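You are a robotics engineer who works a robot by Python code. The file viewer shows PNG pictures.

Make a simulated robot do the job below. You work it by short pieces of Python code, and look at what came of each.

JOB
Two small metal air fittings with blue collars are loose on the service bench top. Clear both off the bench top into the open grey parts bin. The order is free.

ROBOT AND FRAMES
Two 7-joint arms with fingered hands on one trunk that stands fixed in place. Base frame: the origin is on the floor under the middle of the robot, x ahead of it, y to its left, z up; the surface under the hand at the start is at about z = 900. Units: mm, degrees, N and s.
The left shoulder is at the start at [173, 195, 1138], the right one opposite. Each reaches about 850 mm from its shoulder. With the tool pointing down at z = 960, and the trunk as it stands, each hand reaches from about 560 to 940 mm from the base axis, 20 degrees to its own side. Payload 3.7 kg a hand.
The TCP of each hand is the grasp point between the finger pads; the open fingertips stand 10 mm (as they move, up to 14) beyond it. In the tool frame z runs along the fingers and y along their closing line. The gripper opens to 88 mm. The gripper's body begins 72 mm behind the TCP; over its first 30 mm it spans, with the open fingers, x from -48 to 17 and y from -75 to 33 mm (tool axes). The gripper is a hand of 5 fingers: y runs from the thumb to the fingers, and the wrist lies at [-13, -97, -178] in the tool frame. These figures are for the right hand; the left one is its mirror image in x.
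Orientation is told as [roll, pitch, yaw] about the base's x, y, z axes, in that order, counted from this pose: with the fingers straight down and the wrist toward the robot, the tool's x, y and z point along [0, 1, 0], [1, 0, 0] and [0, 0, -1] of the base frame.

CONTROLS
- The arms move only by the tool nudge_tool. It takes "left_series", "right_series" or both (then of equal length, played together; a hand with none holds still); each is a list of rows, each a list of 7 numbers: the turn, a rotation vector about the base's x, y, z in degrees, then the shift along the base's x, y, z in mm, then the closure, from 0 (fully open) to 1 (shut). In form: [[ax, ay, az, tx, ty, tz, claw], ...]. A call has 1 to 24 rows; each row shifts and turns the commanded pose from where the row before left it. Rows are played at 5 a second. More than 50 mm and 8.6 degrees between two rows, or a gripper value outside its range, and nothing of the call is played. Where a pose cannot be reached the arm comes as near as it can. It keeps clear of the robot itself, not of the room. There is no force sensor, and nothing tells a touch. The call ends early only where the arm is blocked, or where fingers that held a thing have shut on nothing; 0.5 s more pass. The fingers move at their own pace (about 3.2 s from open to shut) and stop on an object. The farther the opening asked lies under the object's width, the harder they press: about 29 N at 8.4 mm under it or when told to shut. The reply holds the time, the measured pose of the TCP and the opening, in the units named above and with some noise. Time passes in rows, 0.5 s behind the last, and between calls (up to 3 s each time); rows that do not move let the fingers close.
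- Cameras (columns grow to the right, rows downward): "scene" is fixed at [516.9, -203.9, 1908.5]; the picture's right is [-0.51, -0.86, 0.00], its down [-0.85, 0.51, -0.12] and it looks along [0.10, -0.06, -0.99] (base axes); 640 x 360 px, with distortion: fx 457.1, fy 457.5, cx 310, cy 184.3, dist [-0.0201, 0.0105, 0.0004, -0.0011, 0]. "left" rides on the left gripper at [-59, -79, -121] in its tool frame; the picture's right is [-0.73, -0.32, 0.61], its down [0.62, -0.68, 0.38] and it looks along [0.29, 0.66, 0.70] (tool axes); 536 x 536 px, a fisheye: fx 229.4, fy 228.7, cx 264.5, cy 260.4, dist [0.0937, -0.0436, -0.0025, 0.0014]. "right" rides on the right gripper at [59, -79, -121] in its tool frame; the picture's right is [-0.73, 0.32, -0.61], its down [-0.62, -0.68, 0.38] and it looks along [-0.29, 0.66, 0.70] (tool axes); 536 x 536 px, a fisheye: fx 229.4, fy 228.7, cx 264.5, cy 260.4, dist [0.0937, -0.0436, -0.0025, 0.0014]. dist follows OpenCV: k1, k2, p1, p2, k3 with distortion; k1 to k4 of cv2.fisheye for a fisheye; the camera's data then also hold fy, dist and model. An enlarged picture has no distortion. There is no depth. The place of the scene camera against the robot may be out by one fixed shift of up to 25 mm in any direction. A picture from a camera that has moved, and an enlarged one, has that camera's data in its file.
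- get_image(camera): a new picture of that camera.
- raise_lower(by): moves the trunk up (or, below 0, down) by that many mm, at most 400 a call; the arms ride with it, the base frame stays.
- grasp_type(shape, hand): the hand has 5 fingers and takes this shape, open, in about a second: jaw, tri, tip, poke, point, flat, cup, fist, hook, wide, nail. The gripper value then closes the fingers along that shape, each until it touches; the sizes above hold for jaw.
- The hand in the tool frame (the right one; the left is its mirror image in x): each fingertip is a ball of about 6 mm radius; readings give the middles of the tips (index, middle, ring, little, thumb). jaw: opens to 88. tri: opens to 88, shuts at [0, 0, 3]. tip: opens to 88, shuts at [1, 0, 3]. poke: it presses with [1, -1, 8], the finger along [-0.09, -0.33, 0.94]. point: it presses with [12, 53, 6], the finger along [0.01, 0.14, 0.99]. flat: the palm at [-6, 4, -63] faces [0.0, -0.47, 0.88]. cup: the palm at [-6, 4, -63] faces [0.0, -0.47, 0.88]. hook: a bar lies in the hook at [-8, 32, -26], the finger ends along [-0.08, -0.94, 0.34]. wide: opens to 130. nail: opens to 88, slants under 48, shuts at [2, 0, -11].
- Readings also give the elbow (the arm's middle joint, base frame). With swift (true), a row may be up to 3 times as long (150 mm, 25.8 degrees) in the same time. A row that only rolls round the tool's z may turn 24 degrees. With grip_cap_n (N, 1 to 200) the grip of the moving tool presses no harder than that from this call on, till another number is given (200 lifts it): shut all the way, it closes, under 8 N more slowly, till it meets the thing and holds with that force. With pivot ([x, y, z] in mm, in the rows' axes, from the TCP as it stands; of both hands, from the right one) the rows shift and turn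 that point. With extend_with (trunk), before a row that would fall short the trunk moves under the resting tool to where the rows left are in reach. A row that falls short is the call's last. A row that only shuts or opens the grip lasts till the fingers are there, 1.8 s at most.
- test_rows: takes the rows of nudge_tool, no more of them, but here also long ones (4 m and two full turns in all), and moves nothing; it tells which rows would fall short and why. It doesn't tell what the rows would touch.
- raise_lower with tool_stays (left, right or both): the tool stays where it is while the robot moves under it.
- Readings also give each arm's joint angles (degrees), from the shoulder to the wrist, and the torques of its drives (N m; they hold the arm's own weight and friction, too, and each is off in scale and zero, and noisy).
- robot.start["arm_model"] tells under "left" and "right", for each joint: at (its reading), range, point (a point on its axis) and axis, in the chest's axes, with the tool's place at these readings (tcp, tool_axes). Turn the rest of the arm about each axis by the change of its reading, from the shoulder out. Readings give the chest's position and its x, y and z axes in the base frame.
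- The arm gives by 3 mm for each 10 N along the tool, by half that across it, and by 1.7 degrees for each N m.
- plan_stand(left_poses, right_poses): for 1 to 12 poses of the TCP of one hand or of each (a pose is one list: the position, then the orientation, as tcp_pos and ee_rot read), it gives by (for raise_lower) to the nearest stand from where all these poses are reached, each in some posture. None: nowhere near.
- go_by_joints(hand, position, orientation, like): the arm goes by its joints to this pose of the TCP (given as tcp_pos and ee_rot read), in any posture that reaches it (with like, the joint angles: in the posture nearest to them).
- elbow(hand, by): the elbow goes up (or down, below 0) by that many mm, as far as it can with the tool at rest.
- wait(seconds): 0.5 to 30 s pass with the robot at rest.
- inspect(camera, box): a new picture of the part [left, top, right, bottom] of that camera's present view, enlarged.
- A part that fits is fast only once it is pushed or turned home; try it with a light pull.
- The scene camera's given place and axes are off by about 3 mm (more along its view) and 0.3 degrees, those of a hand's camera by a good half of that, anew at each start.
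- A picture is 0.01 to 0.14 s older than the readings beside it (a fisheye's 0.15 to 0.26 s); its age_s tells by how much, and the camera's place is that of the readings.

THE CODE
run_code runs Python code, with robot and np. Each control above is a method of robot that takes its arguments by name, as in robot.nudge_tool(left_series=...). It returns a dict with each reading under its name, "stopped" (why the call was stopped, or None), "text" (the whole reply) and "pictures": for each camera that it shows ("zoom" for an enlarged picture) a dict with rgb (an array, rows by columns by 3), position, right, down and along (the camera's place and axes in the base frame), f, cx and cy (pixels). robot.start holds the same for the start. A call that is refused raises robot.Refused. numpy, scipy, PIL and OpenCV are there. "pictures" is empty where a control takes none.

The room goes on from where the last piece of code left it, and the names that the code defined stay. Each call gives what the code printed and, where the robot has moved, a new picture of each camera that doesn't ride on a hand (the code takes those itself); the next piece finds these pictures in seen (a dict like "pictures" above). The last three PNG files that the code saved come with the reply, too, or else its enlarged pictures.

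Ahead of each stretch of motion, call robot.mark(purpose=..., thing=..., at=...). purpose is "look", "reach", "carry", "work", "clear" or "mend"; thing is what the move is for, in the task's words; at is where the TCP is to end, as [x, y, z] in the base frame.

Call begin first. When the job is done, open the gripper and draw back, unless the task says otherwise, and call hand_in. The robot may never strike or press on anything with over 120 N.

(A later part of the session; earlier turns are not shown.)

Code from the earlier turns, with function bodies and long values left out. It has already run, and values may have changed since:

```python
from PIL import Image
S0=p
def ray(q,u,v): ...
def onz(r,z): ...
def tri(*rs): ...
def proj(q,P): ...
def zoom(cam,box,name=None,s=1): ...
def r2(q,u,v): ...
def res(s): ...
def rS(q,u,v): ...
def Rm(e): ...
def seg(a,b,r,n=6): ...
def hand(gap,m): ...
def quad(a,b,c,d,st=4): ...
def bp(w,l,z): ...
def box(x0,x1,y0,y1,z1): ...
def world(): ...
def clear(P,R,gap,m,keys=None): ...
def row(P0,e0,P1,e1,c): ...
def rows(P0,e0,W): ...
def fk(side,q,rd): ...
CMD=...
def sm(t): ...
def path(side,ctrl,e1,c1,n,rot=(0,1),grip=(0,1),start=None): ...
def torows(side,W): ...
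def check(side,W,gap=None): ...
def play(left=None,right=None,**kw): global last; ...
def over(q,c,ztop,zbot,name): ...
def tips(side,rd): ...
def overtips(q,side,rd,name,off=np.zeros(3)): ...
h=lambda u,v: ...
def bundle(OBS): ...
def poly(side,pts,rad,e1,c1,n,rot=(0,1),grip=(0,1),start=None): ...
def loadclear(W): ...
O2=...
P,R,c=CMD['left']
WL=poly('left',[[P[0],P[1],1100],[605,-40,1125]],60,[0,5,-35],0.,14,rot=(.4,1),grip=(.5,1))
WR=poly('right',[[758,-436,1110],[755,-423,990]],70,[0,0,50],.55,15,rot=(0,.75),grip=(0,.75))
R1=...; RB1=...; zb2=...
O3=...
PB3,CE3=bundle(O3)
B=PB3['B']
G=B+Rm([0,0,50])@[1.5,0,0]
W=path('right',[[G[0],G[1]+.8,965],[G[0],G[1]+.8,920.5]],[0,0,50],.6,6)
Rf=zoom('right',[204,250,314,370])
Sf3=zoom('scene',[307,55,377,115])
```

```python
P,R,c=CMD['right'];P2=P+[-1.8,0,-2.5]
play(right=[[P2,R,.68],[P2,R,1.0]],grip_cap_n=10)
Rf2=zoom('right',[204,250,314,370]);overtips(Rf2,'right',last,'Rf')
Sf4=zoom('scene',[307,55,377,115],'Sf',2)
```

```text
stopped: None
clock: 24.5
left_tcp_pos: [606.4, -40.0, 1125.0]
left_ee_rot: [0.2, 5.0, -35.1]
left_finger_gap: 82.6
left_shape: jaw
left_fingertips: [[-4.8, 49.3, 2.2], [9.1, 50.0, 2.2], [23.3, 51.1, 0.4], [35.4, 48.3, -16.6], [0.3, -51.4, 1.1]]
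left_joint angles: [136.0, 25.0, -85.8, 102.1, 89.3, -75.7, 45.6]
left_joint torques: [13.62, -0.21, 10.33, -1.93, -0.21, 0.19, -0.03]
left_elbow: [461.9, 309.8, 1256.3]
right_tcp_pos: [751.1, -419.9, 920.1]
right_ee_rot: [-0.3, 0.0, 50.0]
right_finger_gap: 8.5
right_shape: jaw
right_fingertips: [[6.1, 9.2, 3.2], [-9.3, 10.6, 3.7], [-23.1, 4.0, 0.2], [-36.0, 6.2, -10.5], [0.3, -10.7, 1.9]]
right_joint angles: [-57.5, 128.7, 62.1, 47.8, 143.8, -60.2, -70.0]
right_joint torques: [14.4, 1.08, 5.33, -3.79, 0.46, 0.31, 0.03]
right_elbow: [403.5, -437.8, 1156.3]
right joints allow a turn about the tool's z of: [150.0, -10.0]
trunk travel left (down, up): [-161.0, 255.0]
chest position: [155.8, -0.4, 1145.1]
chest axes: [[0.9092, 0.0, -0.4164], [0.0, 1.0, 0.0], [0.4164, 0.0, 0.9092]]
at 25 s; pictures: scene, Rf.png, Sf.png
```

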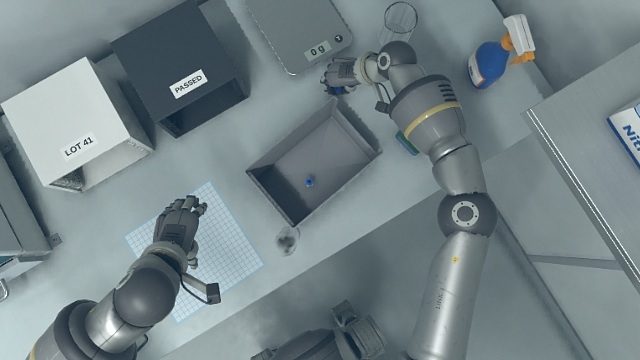

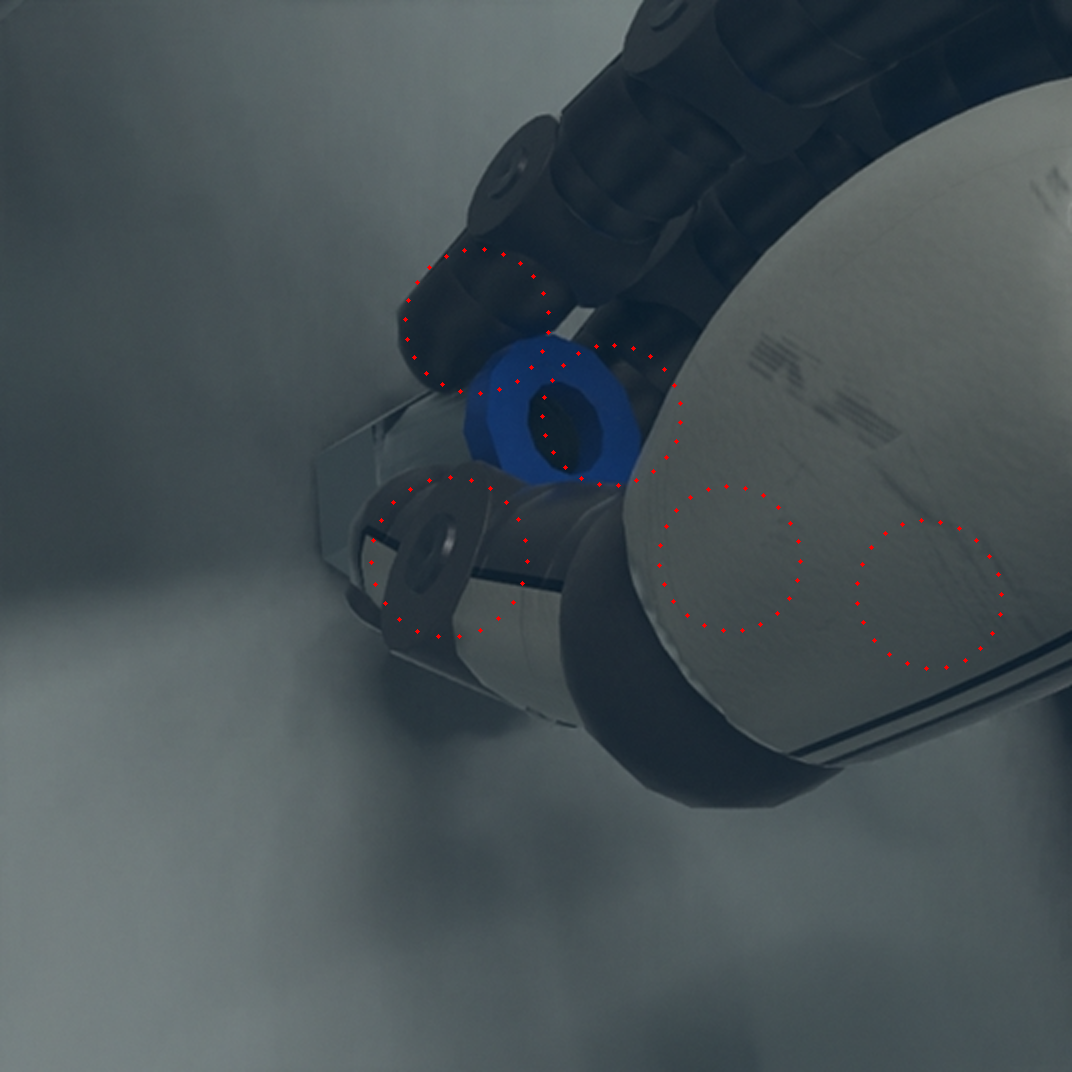

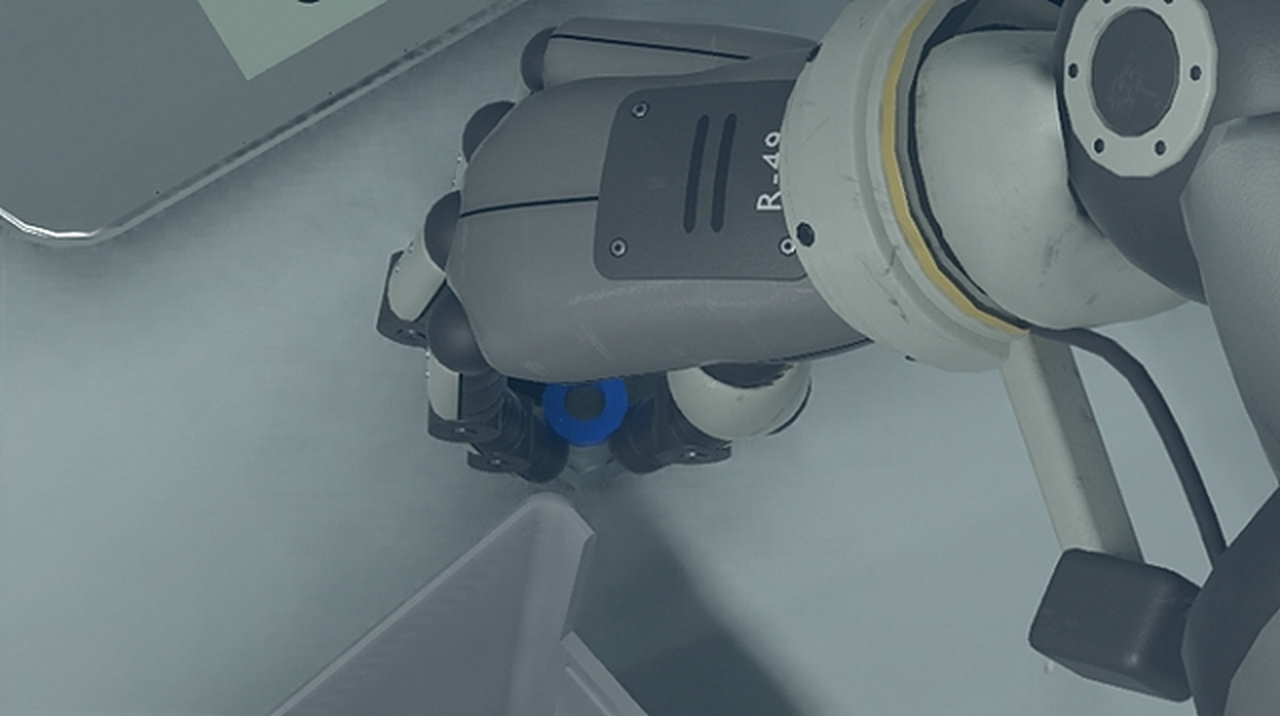

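```python
DB=bp(-18,-42,925);EB=[3,10,72]
W=poly('right',[[750,-426,1075],[*DB[:2],1075],[*DB[:2],1005]],55,EB,1.,16,rot=(.3,.85))
print(DB,loadclear(W));t=robot.test_rows(right_series=torows('right',W))['text'];print(t)
if check('right',W,30)>15 and loadclear(W)>15 and t.startswith('every'):
    robot.mark(purpose='carry',thing='right air fitting with blue collar, into the grey parts bin',at=[float(x) for x in DB])
    play(right=W)
    R2=robot.get_image(camera='right')['pictures']['right']
    Image.fromarray(R2['rgb']).resize((1072,1072),Image.LANCZOS).save('R2.png')
    Rf3=zoom('right',[204,250,314,370],'Rf')
    zb3=zoom('scene',[200,70,440,250],'zb',2)
    print(fk('right',last['right_joint angles'],last)[2])
```

```text
[ 617.7 -328.4  925. ] 25.550472553147664
every row is in reach
right fingertips at the last pose, as now bent (base frame): [[615.0, -318.0, 1001.0], [630.0, -321.0, 999.0], [641.0, -331.0, 1003.0], [655.0, -332.0, 1013.0], [615.0, -337.0, 1005.0]]
right {'bin': 20.9, 'passed': 143.9, 'lot': 315.1, 'scale': 26.0, 'glass': 58.3, 'spray': 141.8, 'sponge': 96.5} max step 29.9 3.7
stopped: None
clock: 28.1
left_tcp_pos: [606.5, -40.1, 1125.0]
left_ee_rot: [0.2, 5.0, -35.1]
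left_finger_gap: 82.6
left_shape: jaw
left_fingertips: [[-4.8, 49.3, 2.2], [9.1, 50.0, 2.2], [23.3, 51.1, 0.4], [35.4, 48.3, -16.6], [0.3, -51.4, 1.1]]
left_joint angles: [136.0, 25.0, -85.7, 102.1, 89.3, -75.8, 45.6]
left_joint torques: [13.41, 0.1, 10.31, -1.98, -0.2, 0.2, -0.04]
left_elbow: [461.9, 309.8, 1256.3]
right_tcp_pos: [618.3, -329.9, 1005.1]
right_ee_rot: [3.3, 10.1, 72.0]
right_finger_gap: 8.6
right_shape: jaw
right_fingertips: [[6.1, 8.4, 3.3], [-8.9, 9.8, 3.7], [-23.1, 4.0, 0.2], [-36.0, 6.2, -10.5], [0.3, -10.7, 1.9]]
right_joint angles: [-32.2, 116.4, 54.5, 90.3, 127.6, -70.7, -54.2]
right_joint torques: [11.43, 6.49, 7.06, -3.55, 0.45, 0.39, 0.03]
right_elbow: [327.8, -482.7, 1215.9]
right joints allow a turn about the tool's z of: [210.0, -100.0]
trunk travel left (down, up): [-161.0, 255.0]
chest position: [155.9, -0.5, 1145.1]
chest axes: [[0.9091, 0.0, -0.4165], [0.0, 1.0, 0.0001], [0.4165, -0.0001, 0.9091]]
[[ 174.1 -125.5 1136.8]
 [ 174.1 -195.5 1136.8]
 [ 211.3 -284.9 1161. ]
 [ 325.8 -482.7 1215.1]
 [ 428.1 -473.5 1213.8]
 [ 621.6 -396.9 1195.4]
 [ 626.9 -372.6 1146.3]]
at 28 s; pictures: scene, R2.png, Rf.png, zb.png
```

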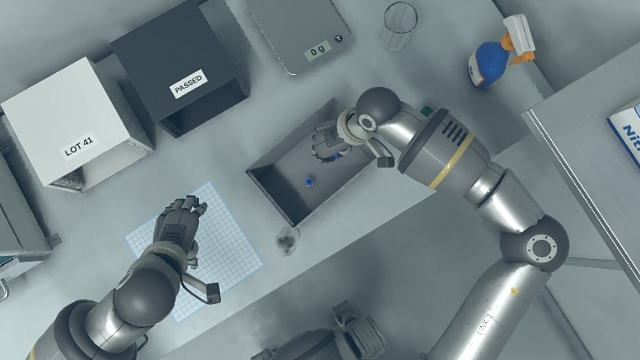

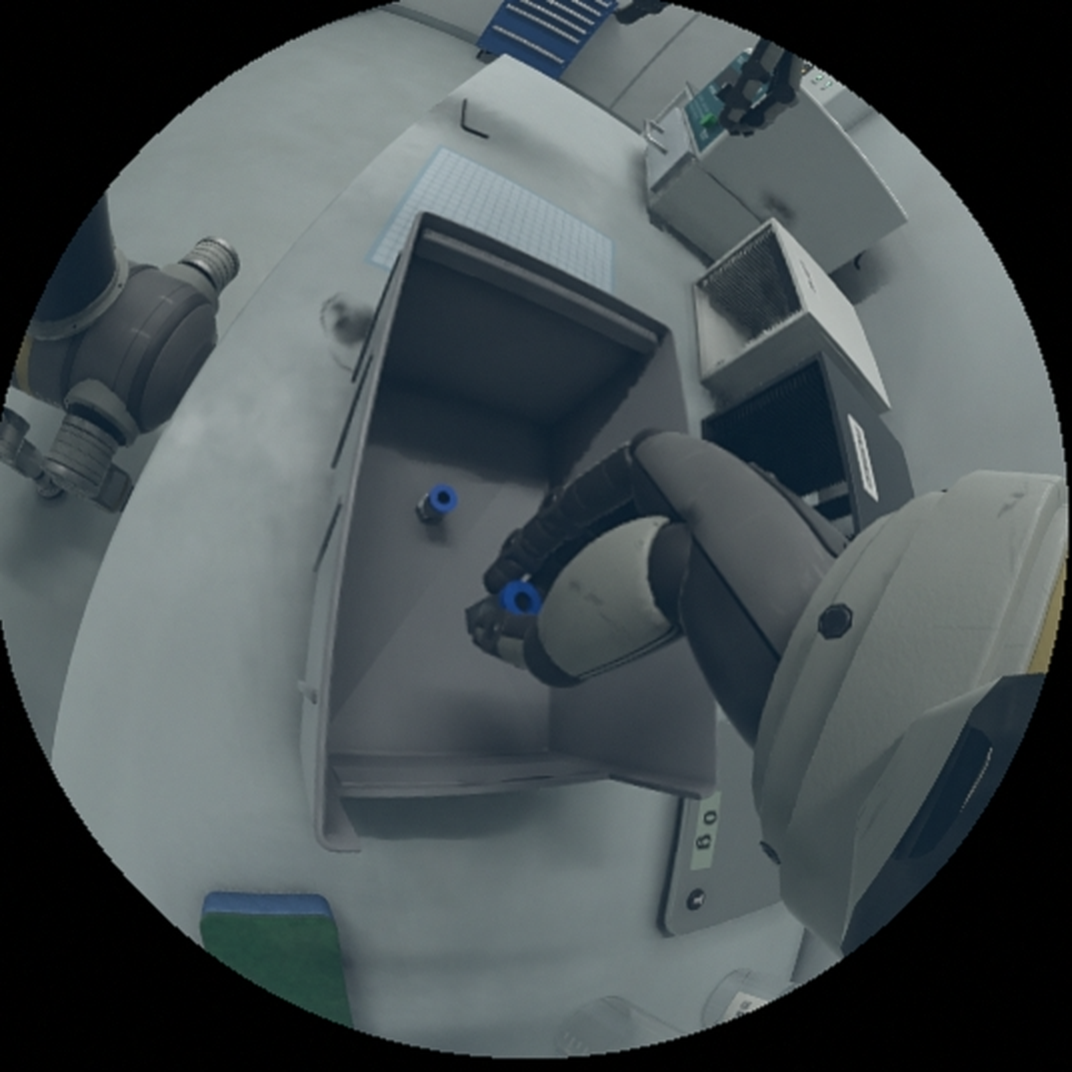

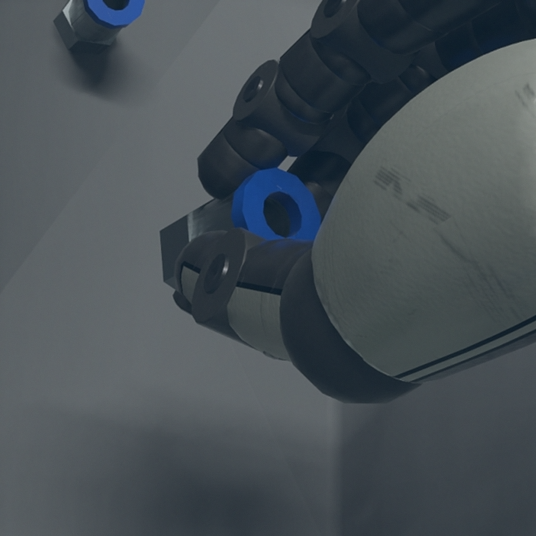

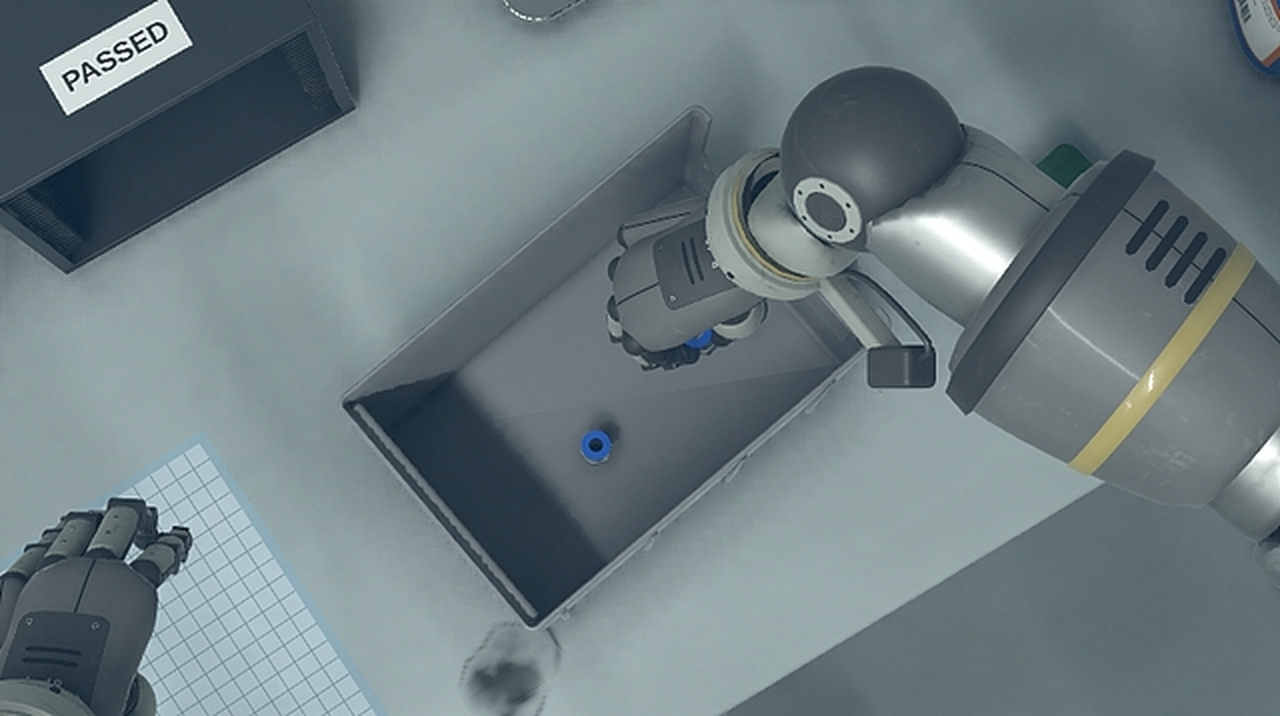

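```python
W=path('right',[[DB[0],DB[1]+1,924]],EB,1.,7);check('right',W,32)
r=play(right=W)
if r['stopped'] is None:
    P,R,c=CMD['right']
    robot.mark(purpose='clear',thing='right air fitting with blue collar',at=[float(x) for x in P])
    play(right=[[P,R,.62]])
Rf5=zoom('right',[174,200,354,390],'Rf',2)
zb4=zoom('scene',[260,120,400,225],'zb',2)
```

```text
right {'bin': 18.4, 'passed': 167.7, 'lot': 313.3, 'scale': 158.0, 'glass': 193.3, 'spray': 247.8, 'sponge': 112.1} max step 15.8 0.0
stopped: None
clock: 29.9
left_tcp_pos: [606.2, -40.0, 1125.2]
left_ee_rot: [0.2, 5.0, -35.1]
left_finger_gap: 82.6
left_shape: jaw
left_fingertips: [[-4.8, 49.3, 2.2], [9.1, 50.0, 2.2], [23.3, 51.1, 0.4], [35.4, 48.3, -16.6], [0.3, -51.4, 1.1]]
left_joint angles: [135.9, 25.0, -85.8, 102.1, 89.2, -75.7, 45.6]
left_joint torques: [13.2, -0.29, 10.21, -2.08, -0.22, 0.26, -0.06]
left_elbow: [461.9, 309.8, 1256.3]
right_tcp_pos: [619.1, -326.8, 924.3]
right_ee_rot: [3.1, 10.1, 72.0]
right_finger_gap: 8.9
right_shape: jaw
right_fingertips: [[6.1, 8.4, 3.3], [-8.9, 9.8, 3.7], [-23.1, 4.0, 0.2], [-36.0, 6.2, -10.5], [0.8, -9.8, 1.9]]
right_joint angles: [-40.3, 116.4, 51.6, 91.4, 126.2, -60.5, -58.0]
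right_joint torques: [10.76, 4.98, 6.53, -3.16, 0.31, 0.32, 0.0]
right_elbow: [334.1, -484.2, 1192.8]
right joints allow a turn about the tool's z of: [200.0, -130.0]
trunk travel left (down, up): [-161.0, 255.0]
chest position: [155.4, -0.3, 1145.2]
chest axes: [[0.9094, 0.0, -0.4159], [0.0, 1.0, -0.0001], [0.4159, 0.0001, 0.9094]]
stopped: None
clock: 31.3
left_tcp_pos: [606.3, -40.0, 1124.9]
left_ee_rot: [0.2, 5.0, -35.1]
left_finger_gap: 82.6
left_shape: jaw
left_fingertips: [[-4.8, 49.3, 2.2], [9.1, 50.0, 2.2], [23.3, 51.1, 0.4], [35.4, 48.3, -16.6], [0.3, -51.4, 1.1]]
left_joint angles: [136.0, 25.0, -85.7, 102.2, 89.2, -75.8, 45.6]
left_joint torques: [13.3, -0.22, 10.42, -2.2, -0.18, 0.19, -0.05]
left_elbow: [464.3, 310.2, 1253.3]
right_tcp_pos: [618.9, -327.2, 925.0]
right_ee_rot: [3.1, 10.1, 72.0]
right_finger_gap: 32.7
right_shape: jaw
right_fingertips: [[5.6, 21.6, 2.8], [-9.3, 22.0, 2.4], [-23.2, 23.7, 0.5], [-36.2, 25.1, -10.0], [0.2, -23.4, 2.4]]
right_joint angles: [-40.3, 116.4, 51.6, 91.5, 126.1, -60.5, -58.0]
right_joint torques: [11.77, 4.71, 6.94, -3.01, 0.39, 0.29, 0.07]
right_elbow: [336.9, -482.3, 1190.9]
right joints allow a turn about the tool's z of: [200.0, -130.0]
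trunk travel left (down, up): [-161.0, 255.0]
chest position: [155.9, -0.4, 1145.1]
chest axes: [[0.9091, 0.0, -0.4165], [0.0, 1.0, 0.0], [0.4165, 0.0, 0.9091]]
at 31 s; pictures: scene, Rf.png, zb.png
```

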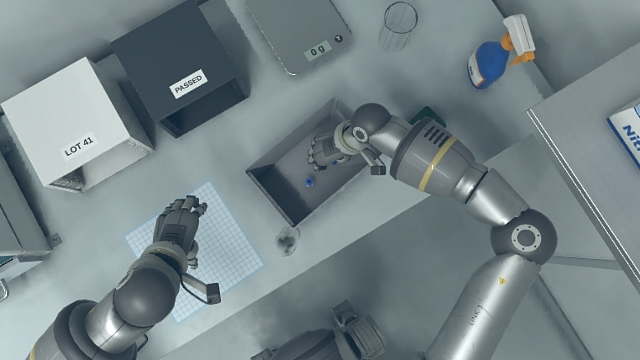

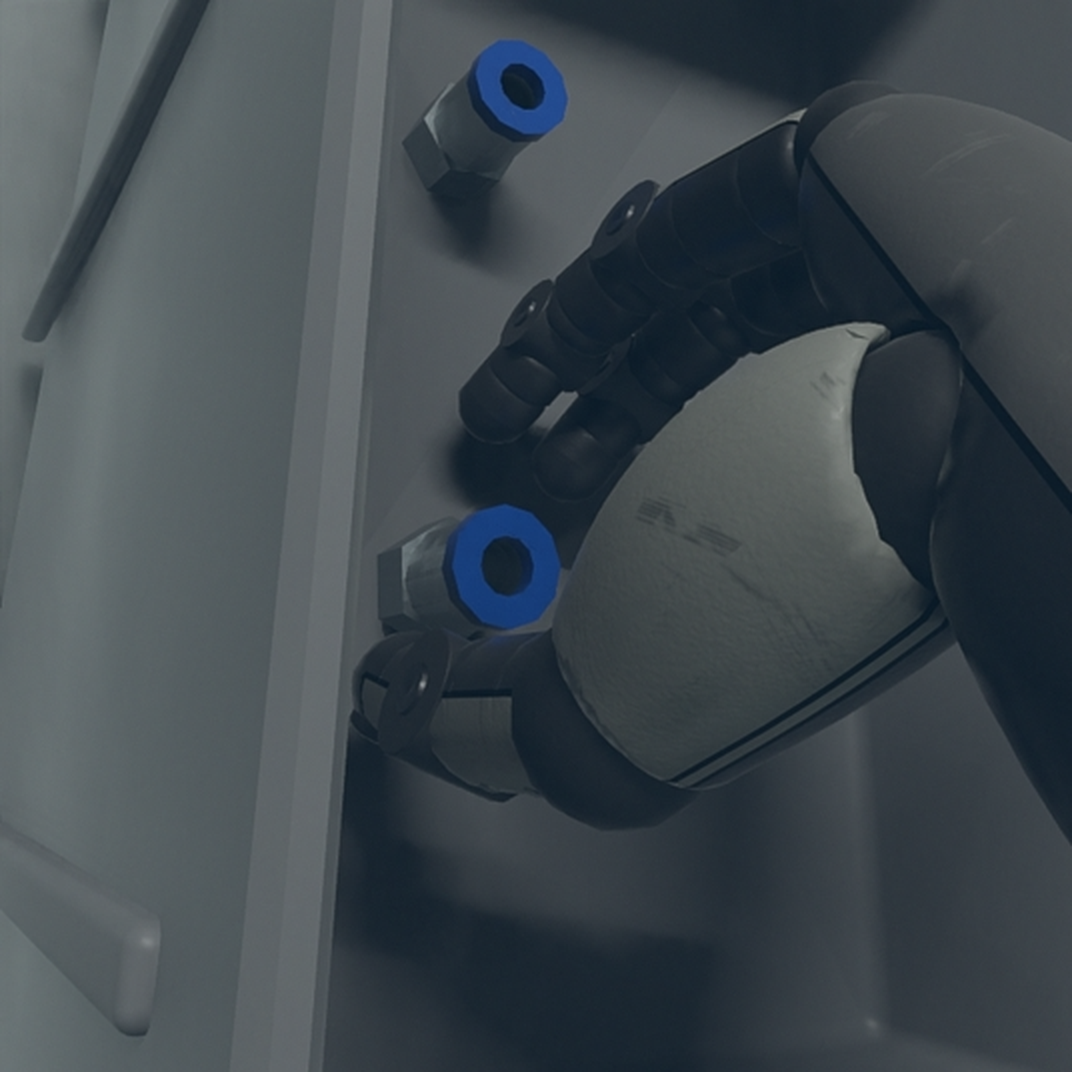

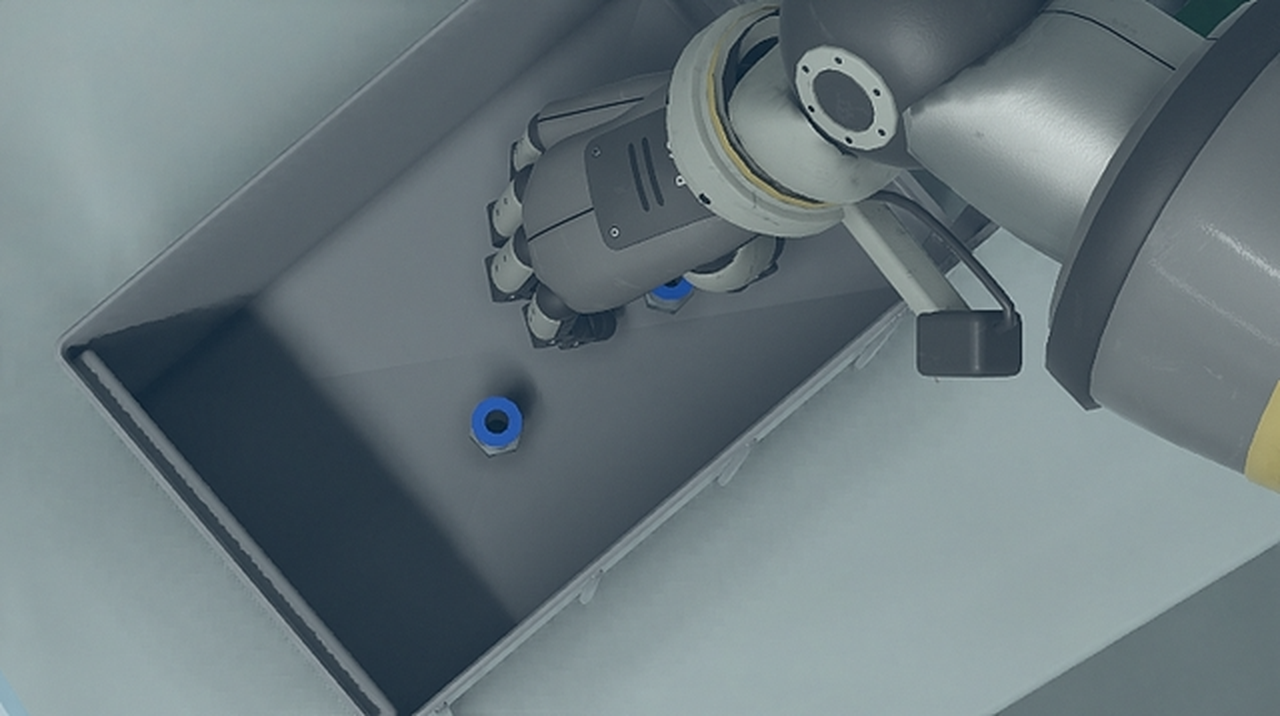

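```python
P,R,c=CMD['right']
WR=poly('right',[[P[0],P[1]-6,1100],[520,-430,1135]],60,[0,5,45],0.,13,rot=(.45,1),grip=(.45,.95))
t=robot.test_rows(right_series=torows('right',WR))['text'];print(t)
if check('right',WR)>12 and t.startswith('every'):
    robot.mark(purpose='clear',thing='grey parts bin',at=[520,-430,1135])
    play(right=WR)
zb5=zoom('scene',[200,70,440,250],'zb',2)
```

```text
every row is in reach
right fingertips at the last pose, as now bent (base frame): [[532.0, -410.0, 1131.0], [542.0, -420.0, 1131.0], [553.0, -429.0, 1132.0], [565.0, -436.0, 1143.0], [504.0, -445.0, 1135.0]]
right {'bin': 20.0, 'passed': 167.4, 'lot': 312.8, 'scale': 159.3, 'glass': 196.2, 'spray': 211.5, 'sponge': 114.1} max step 31.6 5.1
stopped: None
clock: 34.4
left_tcp_pos: [606.4, -40.0, 1124.8]
left_ee_rot: [0.2, 5.0, -35.1]
left_finger_gap: 82.6
left_shape: jaw
left_fingertips: [[-4.8, 49.3, 2.2], [9.1, 50.0, 2.2], [23.3, 51.1, 0.4], [35.4, 48.3, -16.6], [0.3, -51.4, 1.1]]
left_joint angles: [135.9, 25.0, -85.7, 102.2, 89.2, -75.8, 45.6]
left_joint torques: [13.49, -0.36, 10.5, -1.83, -0.19, 0.19, 0.0]
left_elbow: [465.0, 310.8, 1254.6]
right_tcp_pos: [521.3, -427.5, 1136.7]
right_ee_rot: [0.0, 4.9, 44.9]
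right_finger_gap: 77.5
right_shape: jaw
right_fingertips: [[4.9, 46.5, 3.4], [-10.0, 45.1, 3.2], [-22.6, 45.5, -0.7], [-36.7, 42.4, -13.4], [-0.4, -45.6, 1.8]]
right_joint angles: [-1.6, 93.0, 56.2, 98.9, 114.5, -91.1, -27.4]
right_joint torques: [6.67, 12.87, 6.62, -2.38, 0.3, 0.42, 0.06]
right_elbow: [209.6, -524.7, 1168.7]
right joints allow a turn about the tool's z of: [210.0, -120.0]
trunk travel left (down, up): [-161.0, 255.0]
chest position: [155.9, -0.3, 1145.1]
chest axes: [[0.9091, -0.0001, -0.4165], [0.0, 1.0, -0.0001], [0.4165, 0.0, 0.9091]]
at 34 s; pictures: scene, zb.png
```

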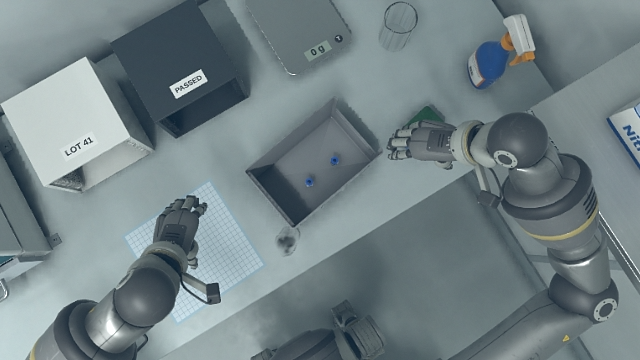

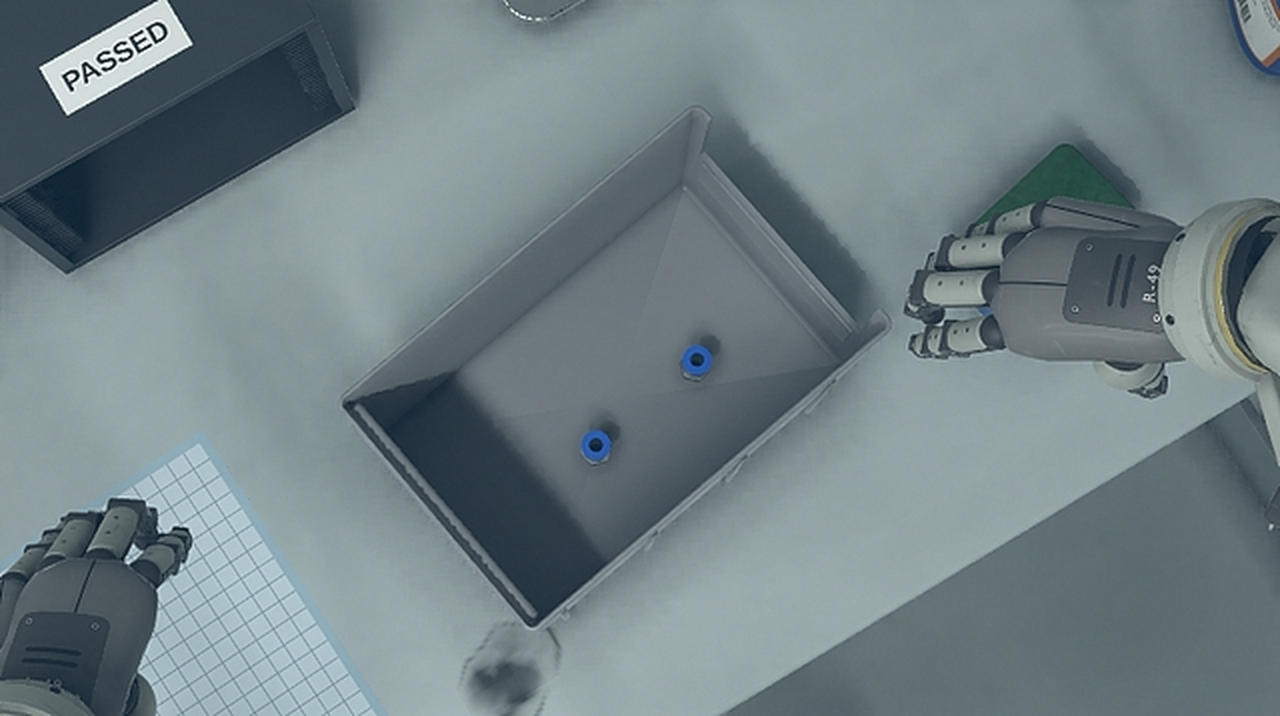

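Request:
hand_in()

```text
Handed in.
```

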